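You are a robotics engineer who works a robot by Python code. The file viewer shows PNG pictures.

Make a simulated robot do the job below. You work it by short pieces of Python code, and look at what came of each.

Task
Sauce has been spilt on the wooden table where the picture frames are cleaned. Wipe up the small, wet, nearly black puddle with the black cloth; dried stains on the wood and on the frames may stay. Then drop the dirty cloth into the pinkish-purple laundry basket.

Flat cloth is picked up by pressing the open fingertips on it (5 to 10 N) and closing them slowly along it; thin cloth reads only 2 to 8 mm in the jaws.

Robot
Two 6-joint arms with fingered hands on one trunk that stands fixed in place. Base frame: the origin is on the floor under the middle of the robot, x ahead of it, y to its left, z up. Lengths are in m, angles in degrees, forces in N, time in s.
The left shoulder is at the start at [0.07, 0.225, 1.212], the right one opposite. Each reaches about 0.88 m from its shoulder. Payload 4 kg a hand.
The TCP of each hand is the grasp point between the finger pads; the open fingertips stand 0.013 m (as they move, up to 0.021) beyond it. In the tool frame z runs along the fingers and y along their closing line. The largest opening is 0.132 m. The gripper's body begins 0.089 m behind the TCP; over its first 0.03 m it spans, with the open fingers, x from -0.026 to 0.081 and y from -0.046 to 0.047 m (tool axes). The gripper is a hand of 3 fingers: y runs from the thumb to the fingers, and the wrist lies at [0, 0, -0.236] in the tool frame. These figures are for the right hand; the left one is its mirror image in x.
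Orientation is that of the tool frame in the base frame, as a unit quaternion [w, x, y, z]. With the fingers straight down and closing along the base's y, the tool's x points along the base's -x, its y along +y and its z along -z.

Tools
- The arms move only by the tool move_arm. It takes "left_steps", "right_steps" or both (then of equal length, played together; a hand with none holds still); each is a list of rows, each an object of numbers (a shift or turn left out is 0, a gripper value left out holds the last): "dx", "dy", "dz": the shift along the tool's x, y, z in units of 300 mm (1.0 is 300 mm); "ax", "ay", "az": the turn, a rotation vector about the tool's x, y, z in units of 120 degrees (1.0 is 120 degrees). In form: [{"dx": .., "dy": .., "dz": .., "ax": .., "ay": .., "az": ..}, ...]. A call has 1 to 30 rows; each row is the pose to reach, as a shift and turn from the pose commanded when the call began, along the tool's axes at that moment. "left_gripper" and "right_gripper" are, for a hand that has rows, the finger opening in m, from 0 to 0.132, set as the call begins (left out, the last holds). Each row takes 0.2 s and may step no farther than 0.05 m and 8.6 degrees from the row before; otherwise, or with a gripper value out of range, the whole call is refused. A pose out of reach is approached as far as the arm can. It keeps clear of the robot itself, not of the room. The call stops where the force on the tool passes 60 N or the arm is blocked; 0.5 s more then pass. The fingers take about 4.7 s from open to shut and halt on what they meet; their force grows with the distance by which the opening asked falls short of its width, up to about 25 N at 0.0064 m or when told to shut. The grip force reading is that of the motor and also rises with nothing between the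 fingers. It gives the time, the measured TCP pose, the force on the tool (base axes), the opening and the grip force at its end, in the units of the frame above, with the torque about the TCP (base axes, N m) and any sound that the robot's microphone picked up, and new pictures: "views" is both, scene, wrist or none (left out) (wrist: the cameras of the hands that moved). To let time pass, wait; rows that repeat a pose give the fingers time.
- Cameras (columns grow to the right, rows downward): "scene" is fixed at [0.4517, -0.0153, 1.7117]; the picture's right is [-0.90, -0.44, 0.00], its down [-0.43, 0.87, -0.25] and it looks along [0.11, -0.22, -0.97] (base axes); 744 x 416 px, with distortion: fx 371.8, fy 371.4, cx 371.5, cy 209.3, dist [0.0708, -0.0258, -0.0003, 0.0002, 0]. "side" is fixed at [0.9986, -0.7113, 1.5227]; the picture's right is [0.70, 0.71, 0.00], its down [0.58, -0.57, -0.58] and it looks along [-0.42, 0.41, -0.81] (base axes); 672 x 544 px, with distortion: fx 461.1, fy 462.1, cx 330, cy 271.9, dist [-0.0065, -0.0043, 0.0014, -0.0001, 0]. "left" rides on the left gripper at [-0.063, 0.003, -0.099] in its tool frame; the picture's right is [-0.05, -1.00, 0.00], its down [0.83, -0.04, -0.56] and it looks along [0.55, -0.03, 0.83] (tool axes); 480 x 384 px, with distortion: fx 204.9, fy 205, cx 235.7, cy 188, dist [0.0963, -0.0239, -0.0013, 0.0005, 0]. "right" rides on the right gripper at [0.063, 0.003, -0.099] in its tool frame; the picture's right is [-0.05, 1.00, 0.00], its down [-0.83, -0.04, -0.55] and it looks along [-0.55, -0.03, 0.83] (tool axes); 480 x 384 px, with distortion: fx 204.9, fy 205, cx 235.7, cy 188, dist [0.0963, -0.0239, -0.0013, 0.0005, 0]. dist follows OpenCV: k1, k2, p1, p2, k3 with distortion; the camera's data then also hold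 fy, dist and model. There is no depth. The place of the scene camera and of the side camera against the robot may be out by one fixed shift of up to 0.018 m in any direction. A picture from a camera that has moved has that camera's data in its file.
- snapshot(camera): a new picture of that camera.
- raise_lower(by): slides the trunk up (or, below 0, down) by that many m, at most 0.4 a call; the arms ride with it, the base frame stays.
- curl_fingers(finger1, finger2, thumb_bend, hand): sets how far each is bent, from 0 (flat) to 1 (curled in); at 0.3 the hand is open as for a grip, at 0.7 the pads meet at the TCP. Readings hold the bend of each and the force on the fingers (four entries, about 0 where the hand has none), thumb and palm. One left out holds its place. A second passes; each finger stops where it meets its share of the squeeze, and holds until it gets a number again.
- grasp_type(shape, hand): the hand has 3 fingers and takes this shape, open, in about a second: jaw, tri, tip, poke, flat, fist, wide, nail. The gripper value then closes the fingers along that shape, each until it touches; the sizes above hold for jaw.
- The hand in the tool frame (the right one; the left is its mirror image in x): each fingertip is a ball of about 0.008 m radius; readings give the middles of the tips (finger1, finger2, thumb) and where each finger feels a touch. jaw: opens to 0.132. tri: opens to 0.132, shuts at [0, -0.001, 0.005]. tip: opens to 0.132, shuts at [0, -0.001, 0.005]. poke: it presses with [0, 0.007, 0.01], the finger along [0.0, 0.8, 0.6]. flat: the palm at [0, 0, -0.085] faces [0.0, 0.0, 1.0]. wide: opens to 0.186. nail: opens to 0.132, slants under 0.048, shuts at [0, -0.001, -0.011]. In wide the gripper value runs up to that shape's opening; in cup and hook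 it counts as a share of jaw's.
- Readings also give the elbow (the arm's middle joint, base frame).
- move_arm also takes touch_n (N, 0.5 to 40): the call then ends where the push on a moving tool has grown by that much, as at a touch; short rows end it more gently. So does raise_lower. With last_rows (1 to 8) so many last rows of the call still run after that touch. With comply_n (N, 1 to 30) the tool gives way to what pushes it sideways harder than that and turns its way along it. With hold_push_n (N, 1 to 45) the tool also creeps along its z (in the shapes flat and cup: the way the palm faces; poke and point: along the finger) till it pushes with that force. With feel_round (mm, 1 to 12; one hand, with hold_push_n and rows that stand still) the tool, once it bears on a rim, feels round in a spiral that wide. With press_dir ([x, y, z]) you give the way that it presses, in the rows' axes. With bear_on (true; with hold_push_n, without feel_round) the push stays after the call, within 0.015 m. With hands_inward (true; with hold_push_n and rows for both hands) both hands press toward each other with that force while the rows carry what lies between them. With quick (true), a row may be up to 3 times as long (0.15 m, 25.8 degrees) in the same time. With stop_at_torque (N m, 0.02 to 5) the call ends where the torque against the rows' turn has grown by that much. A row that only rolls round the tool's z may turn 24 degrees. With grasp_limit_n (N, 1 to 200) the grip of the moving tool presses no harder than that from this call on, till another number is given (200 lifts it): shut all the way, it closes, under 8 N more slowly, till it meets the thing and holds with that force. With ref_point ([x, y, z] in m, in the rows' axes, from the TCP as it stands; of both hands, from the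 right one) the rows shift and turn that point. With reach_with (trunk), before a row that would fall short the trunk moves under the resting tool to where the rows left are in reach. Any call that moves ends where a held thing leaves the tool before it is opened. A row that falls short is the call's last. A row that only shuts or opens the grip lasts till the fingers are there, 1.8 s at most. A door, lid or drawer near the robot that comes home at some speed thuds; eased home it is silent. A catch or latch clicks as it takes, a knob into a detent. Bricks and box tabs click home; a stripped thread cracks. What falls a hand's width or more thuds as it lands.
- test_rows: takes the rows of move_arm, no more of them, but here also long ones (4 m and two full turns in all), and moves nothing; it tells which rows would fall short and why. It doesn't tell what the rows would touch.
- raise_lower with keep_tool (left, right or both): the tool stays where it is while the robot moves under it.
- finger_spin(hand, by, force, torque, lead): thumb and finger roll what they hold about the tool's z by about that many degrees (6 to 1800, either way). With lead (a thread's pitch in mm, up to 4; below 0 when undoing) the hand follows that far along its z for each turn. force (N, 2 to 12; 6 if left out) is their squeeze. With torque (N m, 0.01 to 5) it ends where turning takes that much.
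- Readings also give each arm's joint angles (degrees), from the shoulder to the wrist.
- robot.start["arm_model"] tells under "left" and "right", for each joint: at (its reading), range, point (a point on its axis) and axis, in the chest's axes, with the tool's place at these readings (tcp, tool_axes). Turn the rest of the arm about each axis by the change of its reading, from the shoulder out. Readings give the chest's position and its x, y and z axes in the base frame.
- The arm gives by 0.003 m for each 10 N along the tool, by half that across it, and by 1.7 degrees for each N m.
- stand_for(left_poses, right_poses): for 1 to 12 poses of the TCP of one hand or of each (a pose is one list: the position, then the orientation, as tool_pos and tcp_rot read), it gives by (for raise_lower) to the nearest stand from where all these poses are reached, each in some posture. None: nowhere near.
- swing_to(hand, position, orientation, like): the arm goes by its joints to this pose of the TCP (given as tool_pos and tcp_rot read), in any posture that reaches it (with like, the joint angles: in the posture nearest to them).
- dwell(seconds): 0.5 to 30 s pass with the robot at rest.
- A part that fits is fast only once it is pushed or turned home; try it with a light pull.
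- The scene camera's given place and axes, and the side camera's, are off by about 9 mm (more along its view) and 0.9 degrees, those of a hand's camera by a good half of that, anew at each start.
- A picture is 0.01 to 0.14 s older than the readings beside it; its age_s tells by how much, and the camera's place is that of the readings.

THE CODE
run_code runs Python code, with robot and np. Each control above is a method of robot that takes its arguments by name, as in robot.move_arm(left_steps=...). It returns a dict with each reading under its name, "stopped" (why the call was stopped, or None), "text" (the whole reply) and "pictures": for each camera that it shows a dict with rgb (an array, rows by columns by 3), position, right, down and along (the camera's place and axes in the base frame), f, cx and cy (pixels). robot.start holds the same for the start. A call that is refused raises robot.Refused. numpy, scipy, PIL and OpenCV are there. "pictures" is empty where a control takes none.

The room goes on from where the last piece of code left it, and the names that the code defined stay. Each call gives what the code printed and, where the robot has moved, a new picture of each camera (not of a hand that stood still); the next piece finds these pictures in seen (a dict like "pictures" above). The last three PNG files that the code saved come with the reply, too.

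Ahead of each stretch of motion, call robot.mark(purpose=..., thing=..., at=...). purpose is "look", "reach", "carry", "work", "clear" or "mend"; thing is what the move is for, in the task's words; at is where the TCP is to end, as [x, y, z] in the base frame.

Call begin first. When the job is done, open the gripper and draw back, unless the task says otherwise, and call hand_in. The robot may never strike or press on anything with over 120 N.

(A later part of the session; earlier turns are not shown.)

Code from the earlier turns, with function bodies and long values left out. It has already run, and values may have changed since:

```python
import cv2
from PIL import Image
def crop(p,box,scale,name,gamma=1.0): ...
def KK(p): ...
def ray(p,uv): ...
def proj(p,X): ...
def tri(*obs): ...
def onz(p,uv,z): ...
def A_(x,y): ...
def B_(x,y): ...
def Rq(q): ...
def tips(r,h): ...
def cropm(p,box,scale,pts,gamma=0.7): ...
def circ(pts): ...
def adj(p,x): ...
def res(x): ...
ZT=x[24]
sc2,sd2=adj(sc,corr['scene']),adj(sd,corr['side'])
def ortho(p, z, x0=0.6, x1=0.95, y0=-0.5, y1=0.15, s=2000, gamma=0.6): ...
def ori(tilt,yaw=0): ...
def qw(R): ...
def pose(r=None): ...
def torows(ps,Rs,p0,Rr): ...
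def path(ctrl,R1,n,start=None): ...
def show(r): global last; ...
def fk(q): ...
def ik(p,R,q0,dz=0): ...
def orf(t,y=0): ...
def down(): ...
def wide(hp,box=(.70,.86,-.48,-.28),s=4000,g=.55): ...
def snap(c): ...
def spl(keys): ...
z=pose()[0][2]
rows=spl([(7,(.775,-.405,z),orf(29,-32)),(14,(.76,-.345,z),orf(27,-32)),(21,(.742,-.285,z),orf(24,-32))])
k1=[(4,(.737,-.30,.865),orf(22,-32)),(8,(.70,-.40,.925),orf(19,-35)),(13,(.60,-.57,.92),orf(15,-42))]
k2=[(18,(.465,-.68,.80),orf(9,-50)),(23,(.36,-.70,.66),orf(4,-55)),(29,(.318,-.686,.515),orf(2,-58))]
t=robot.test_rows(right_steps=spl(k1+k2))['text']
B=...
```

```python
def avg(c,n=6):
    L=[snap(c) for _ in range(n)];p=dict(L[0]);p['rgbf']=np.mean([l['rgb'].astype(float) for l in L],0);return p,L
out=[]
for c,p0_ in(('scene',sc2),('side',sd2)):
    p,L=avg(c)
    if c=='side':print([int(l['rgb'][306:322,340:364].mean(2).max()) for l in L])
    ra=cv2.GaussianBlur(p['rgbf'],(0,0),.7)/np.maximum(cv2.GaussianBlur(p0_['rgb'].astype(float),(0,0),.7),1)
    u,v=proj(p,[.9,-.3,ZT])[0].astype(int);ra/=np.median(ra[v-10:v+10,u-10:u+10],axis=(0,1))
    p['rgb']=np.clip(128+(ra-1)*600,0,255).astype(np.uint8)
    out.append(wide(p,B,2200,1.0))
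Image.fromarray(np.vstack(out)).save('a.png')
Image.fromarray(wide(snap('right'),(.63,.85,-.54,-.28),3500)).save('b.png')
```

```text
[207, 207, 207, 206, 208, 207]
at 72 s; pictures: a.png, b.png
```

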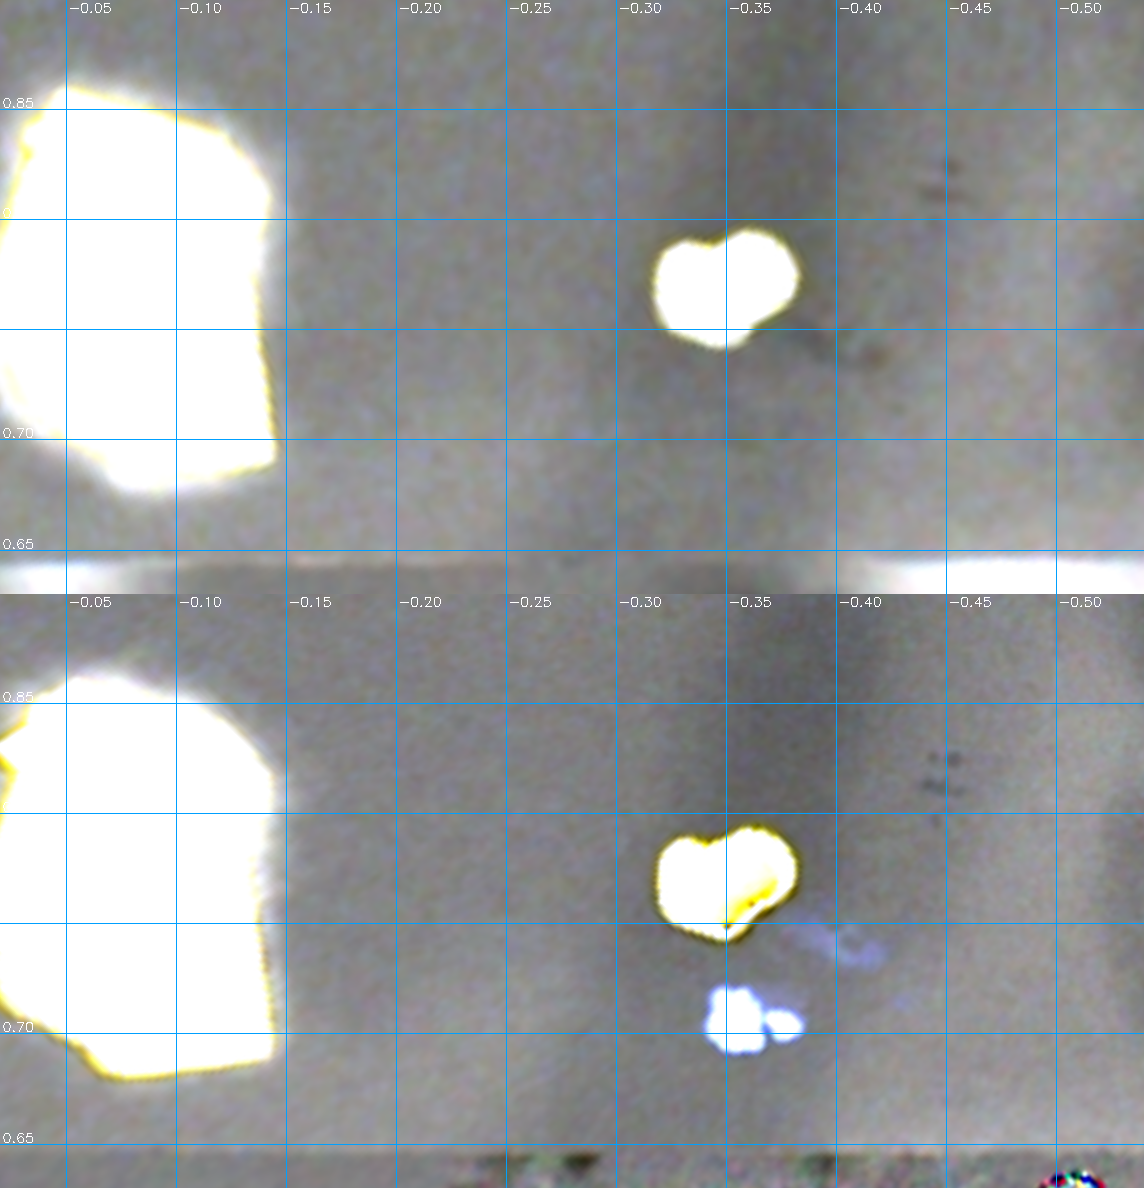

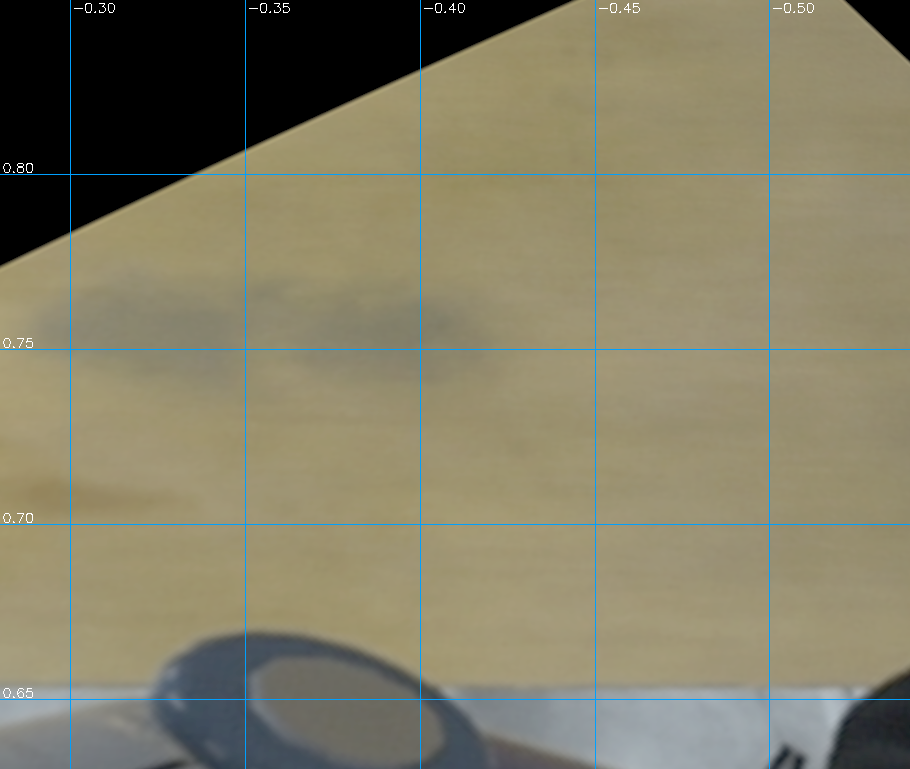

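```python
rows=spl([(k[0]-12,k[1],k[2]) for k in k2])
t=robot.test_rows(right_steps=rows)['text'];print(t)
if t.startswith('every'):
    robot.mark(purpose='carry',thing='dirty black cloth',at=[.318,-.686,.515])
    r=robot.move_arm(right_steps=rows);show(r)
```

```text
every row is in reach
right fingertips at the last pose, as now bent (base frame): [[0.32, -0.701, 0.508], [0.303, -0.683, 0.51], [0.326, -0.683, 0.51]]
stopped None t 76.1
t: 76.1
left_tool_pos: [0.658, 0.2236, 0.9753]
right_tool_pos: [0.322, -0.6853, 0.5139]
right_tcp_rot: [0.005, 0.875, -0.484, 0.02]
right_contact_force: [-0.3, -0.4, -0.5]
right_torque: [-0.01, -0.04, 0.09]
right_grip_width: 0.0043
right_grip_force: 25.2
right_shape: jaw
right_bend: [0.69, 0.66, 0.71]
right_finger forces: [0.0, 0.0, 0.0, 0.1, 0.0, 0.0]
right_fingertips: [[0.0114, 0.0084, 0.0059], [-0.0126, 0.0152, 0.0031], [0.0002, -0.0043, 0.0031]]
right_joint angles: [86.5, 61.3, 0.0, 57.7, 9.9, -28.3, 78.1]
right_elbow: [0.221, -0.5093, 1.013]
right joints allow a turn about the tool's z of: [90.0, -250.0]
trunk travel left (down, up): [-0.585, 0.255]
chest position: [0.0193, 0.0013, 1.052]
chest axes: [[0.9998, -0.0001, -0.0188], [0.0001, 1.0, -0.0001], [0.0188, 0.0001, 0.9998]]
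at 76 s; pictures: scene, right, side
```

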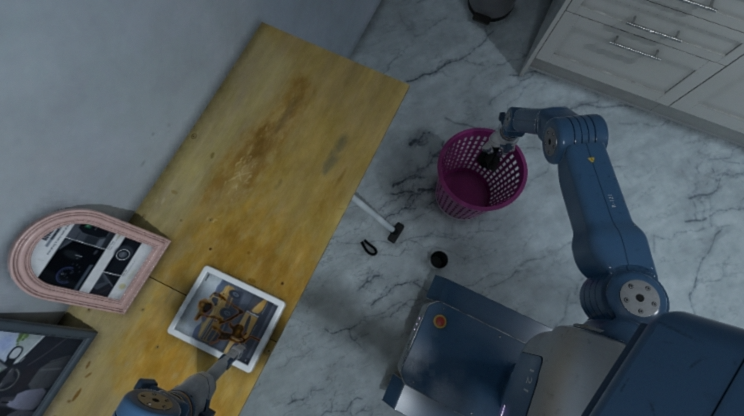

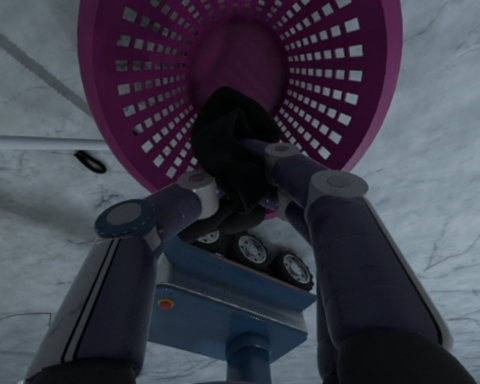

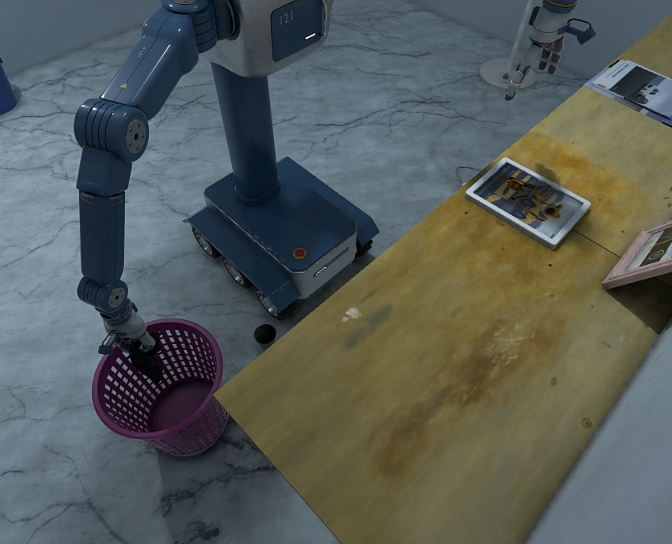

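```python
robot.mark(purpose='clear',thing='dirty black cloth',at=[.322,-.685,.514])
r=robot.move_arm(right_steps=[{'dz':0}],right_gripper=.11);show(r)
```

```text
stopped None t 77.8
t: 77.8
left_tool_pos: [0.6583, 0.2234, 0.9751]
right_tool_pos: [0.3219, -0.6861, 0.5151]
right_tcp_rot: [0.004, 0.874, -0.485, 0.02]
right_contact_force: [0.2, 0.8, -0.4]
right_mean force: [-0.16, 0.11, 0.01]
right_torque: [0.01, 0.03, -0.05]
right_grip_width: 0.1104
right_grip_force: 0.1
right_shape: jaw
right_bend: [0.37, 0.37, 0.37]
right_finger forces: [0.0, 0.0, 0.1, 0.0, 0.0, 0.0]
right_fingertips: [[0.0125, 0.0633, 0.0047], [-0.0127, 0.0622, 0.0048], [-0.0007, -0.0647, 0.0047]]
right_joint angles: [86.5, 61.4, 0.0, 57.6, 9.9, -28.5, 78.1]
right_elbow: [0.2205, -0.5079, 1.0153]
right joints allow a turn about the tool's z of: [90.0, -250.0]
trunk travel left (down, up): [-0.585, 0.255]
chest position: [0.0196, 0.0012, 1.052]
chest axes: [[0.9998, -0.0001, -0.0191], [0.0001, 1.0, 0.0001], [0.0191, -0.0001, 0.9998]]
at 78 s; pictures: scene, right, side
```

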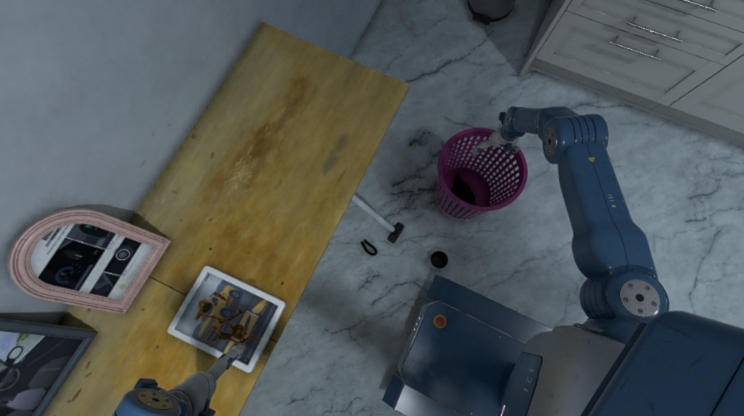

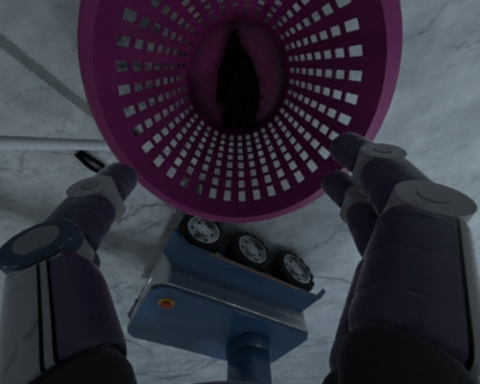

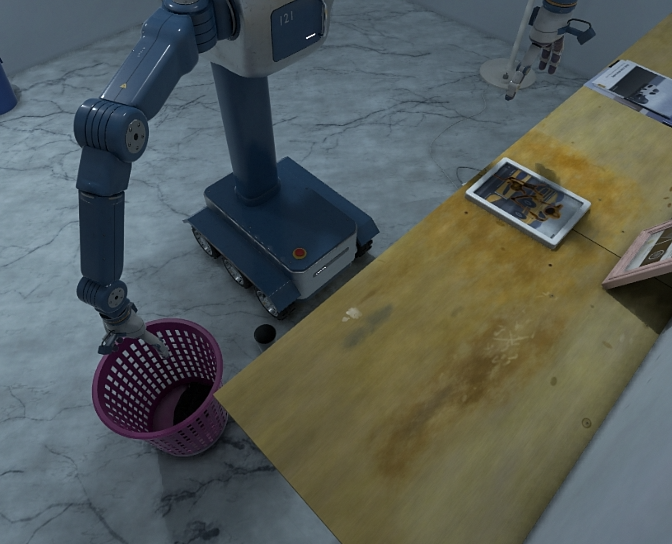

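```python
rows=path([(.37,-.63,.66)],orf(3,-55),6)
t=robot.test_rows(right_steps=rows)['text'];print(t)
if t.startswith('every'):
    robot.mark(purpose='clear',thing='laundry basket',at=[.37,-.63,.66])
    r=robot.move_arm(right_steps=rows,right_gripper=.132);print(r['stopped'],r['right_tool_pos'],r['right_grip_width'])
```

```text
right hand would fall short: row 5, 6 (row 5: the arm can't take that pose from this posture; short by 0.009 m and 0.0 degrees; the last pose is in reach with the trunk moved by 0.05 m; with reach_with the robot looks for a place from which the rows are in reach)
right fingertips at the last pose, as now bent (base frame): [[0.326, -0.675, 0.654], [0.312, -0.655, 0.653], [0.423, -0.592, 0.654]]
at 78 s; pictures: scene, side
```

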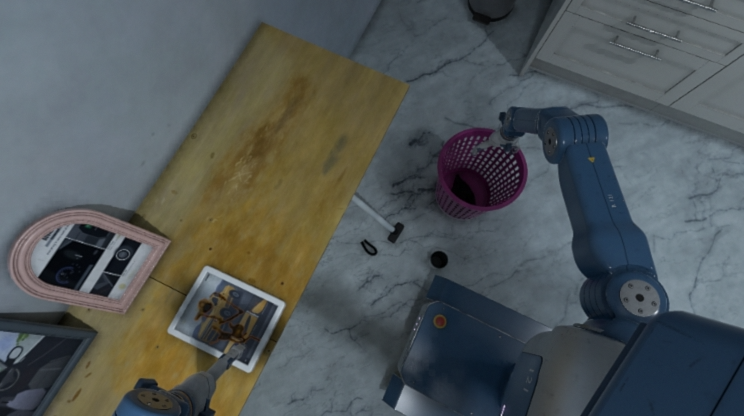

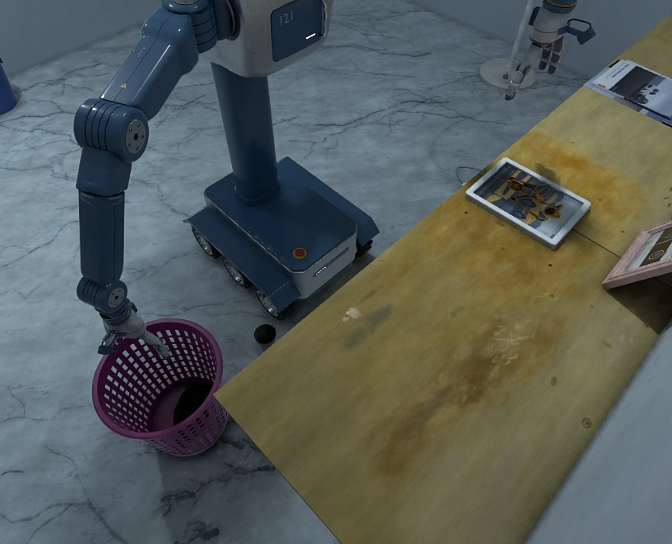

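```python
rows=path([(.39,-.695,.66)],orf(3,-55),6)
t=robot.test_rows(right_steps=rows)['text'];print(t)
if t.startswith('every'):
    robot.mark(purpose='clear',thing='laundry basket',at=[.39,-.695,.66])
    r=robot.move_arm(right_steps=rows,right_gripper=.132);print(r['stopped'],r['right_tool_pos'],r['right_grip_width'])
```

```text
every row is in reach
right fingertips at the last pose, as now bent (base frame): [[0.346, -0.74, 0.654], [0.332, -0.72, 0.653], [0.443, -0.657, 0.654]]
None [0.3916, -0.6949, 0.6573] 0.1319
at 80 s; pictures: scene, right, side
```

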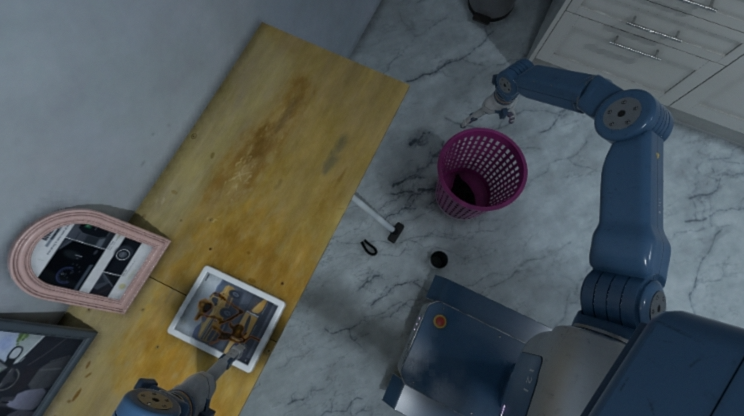

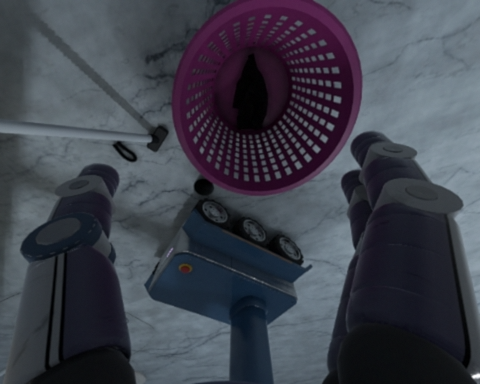

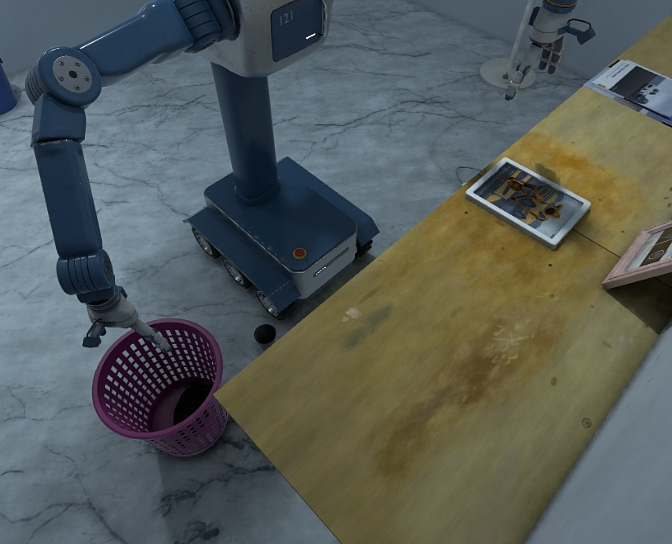

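Request:
hand_in()

```text
Handed in.
```

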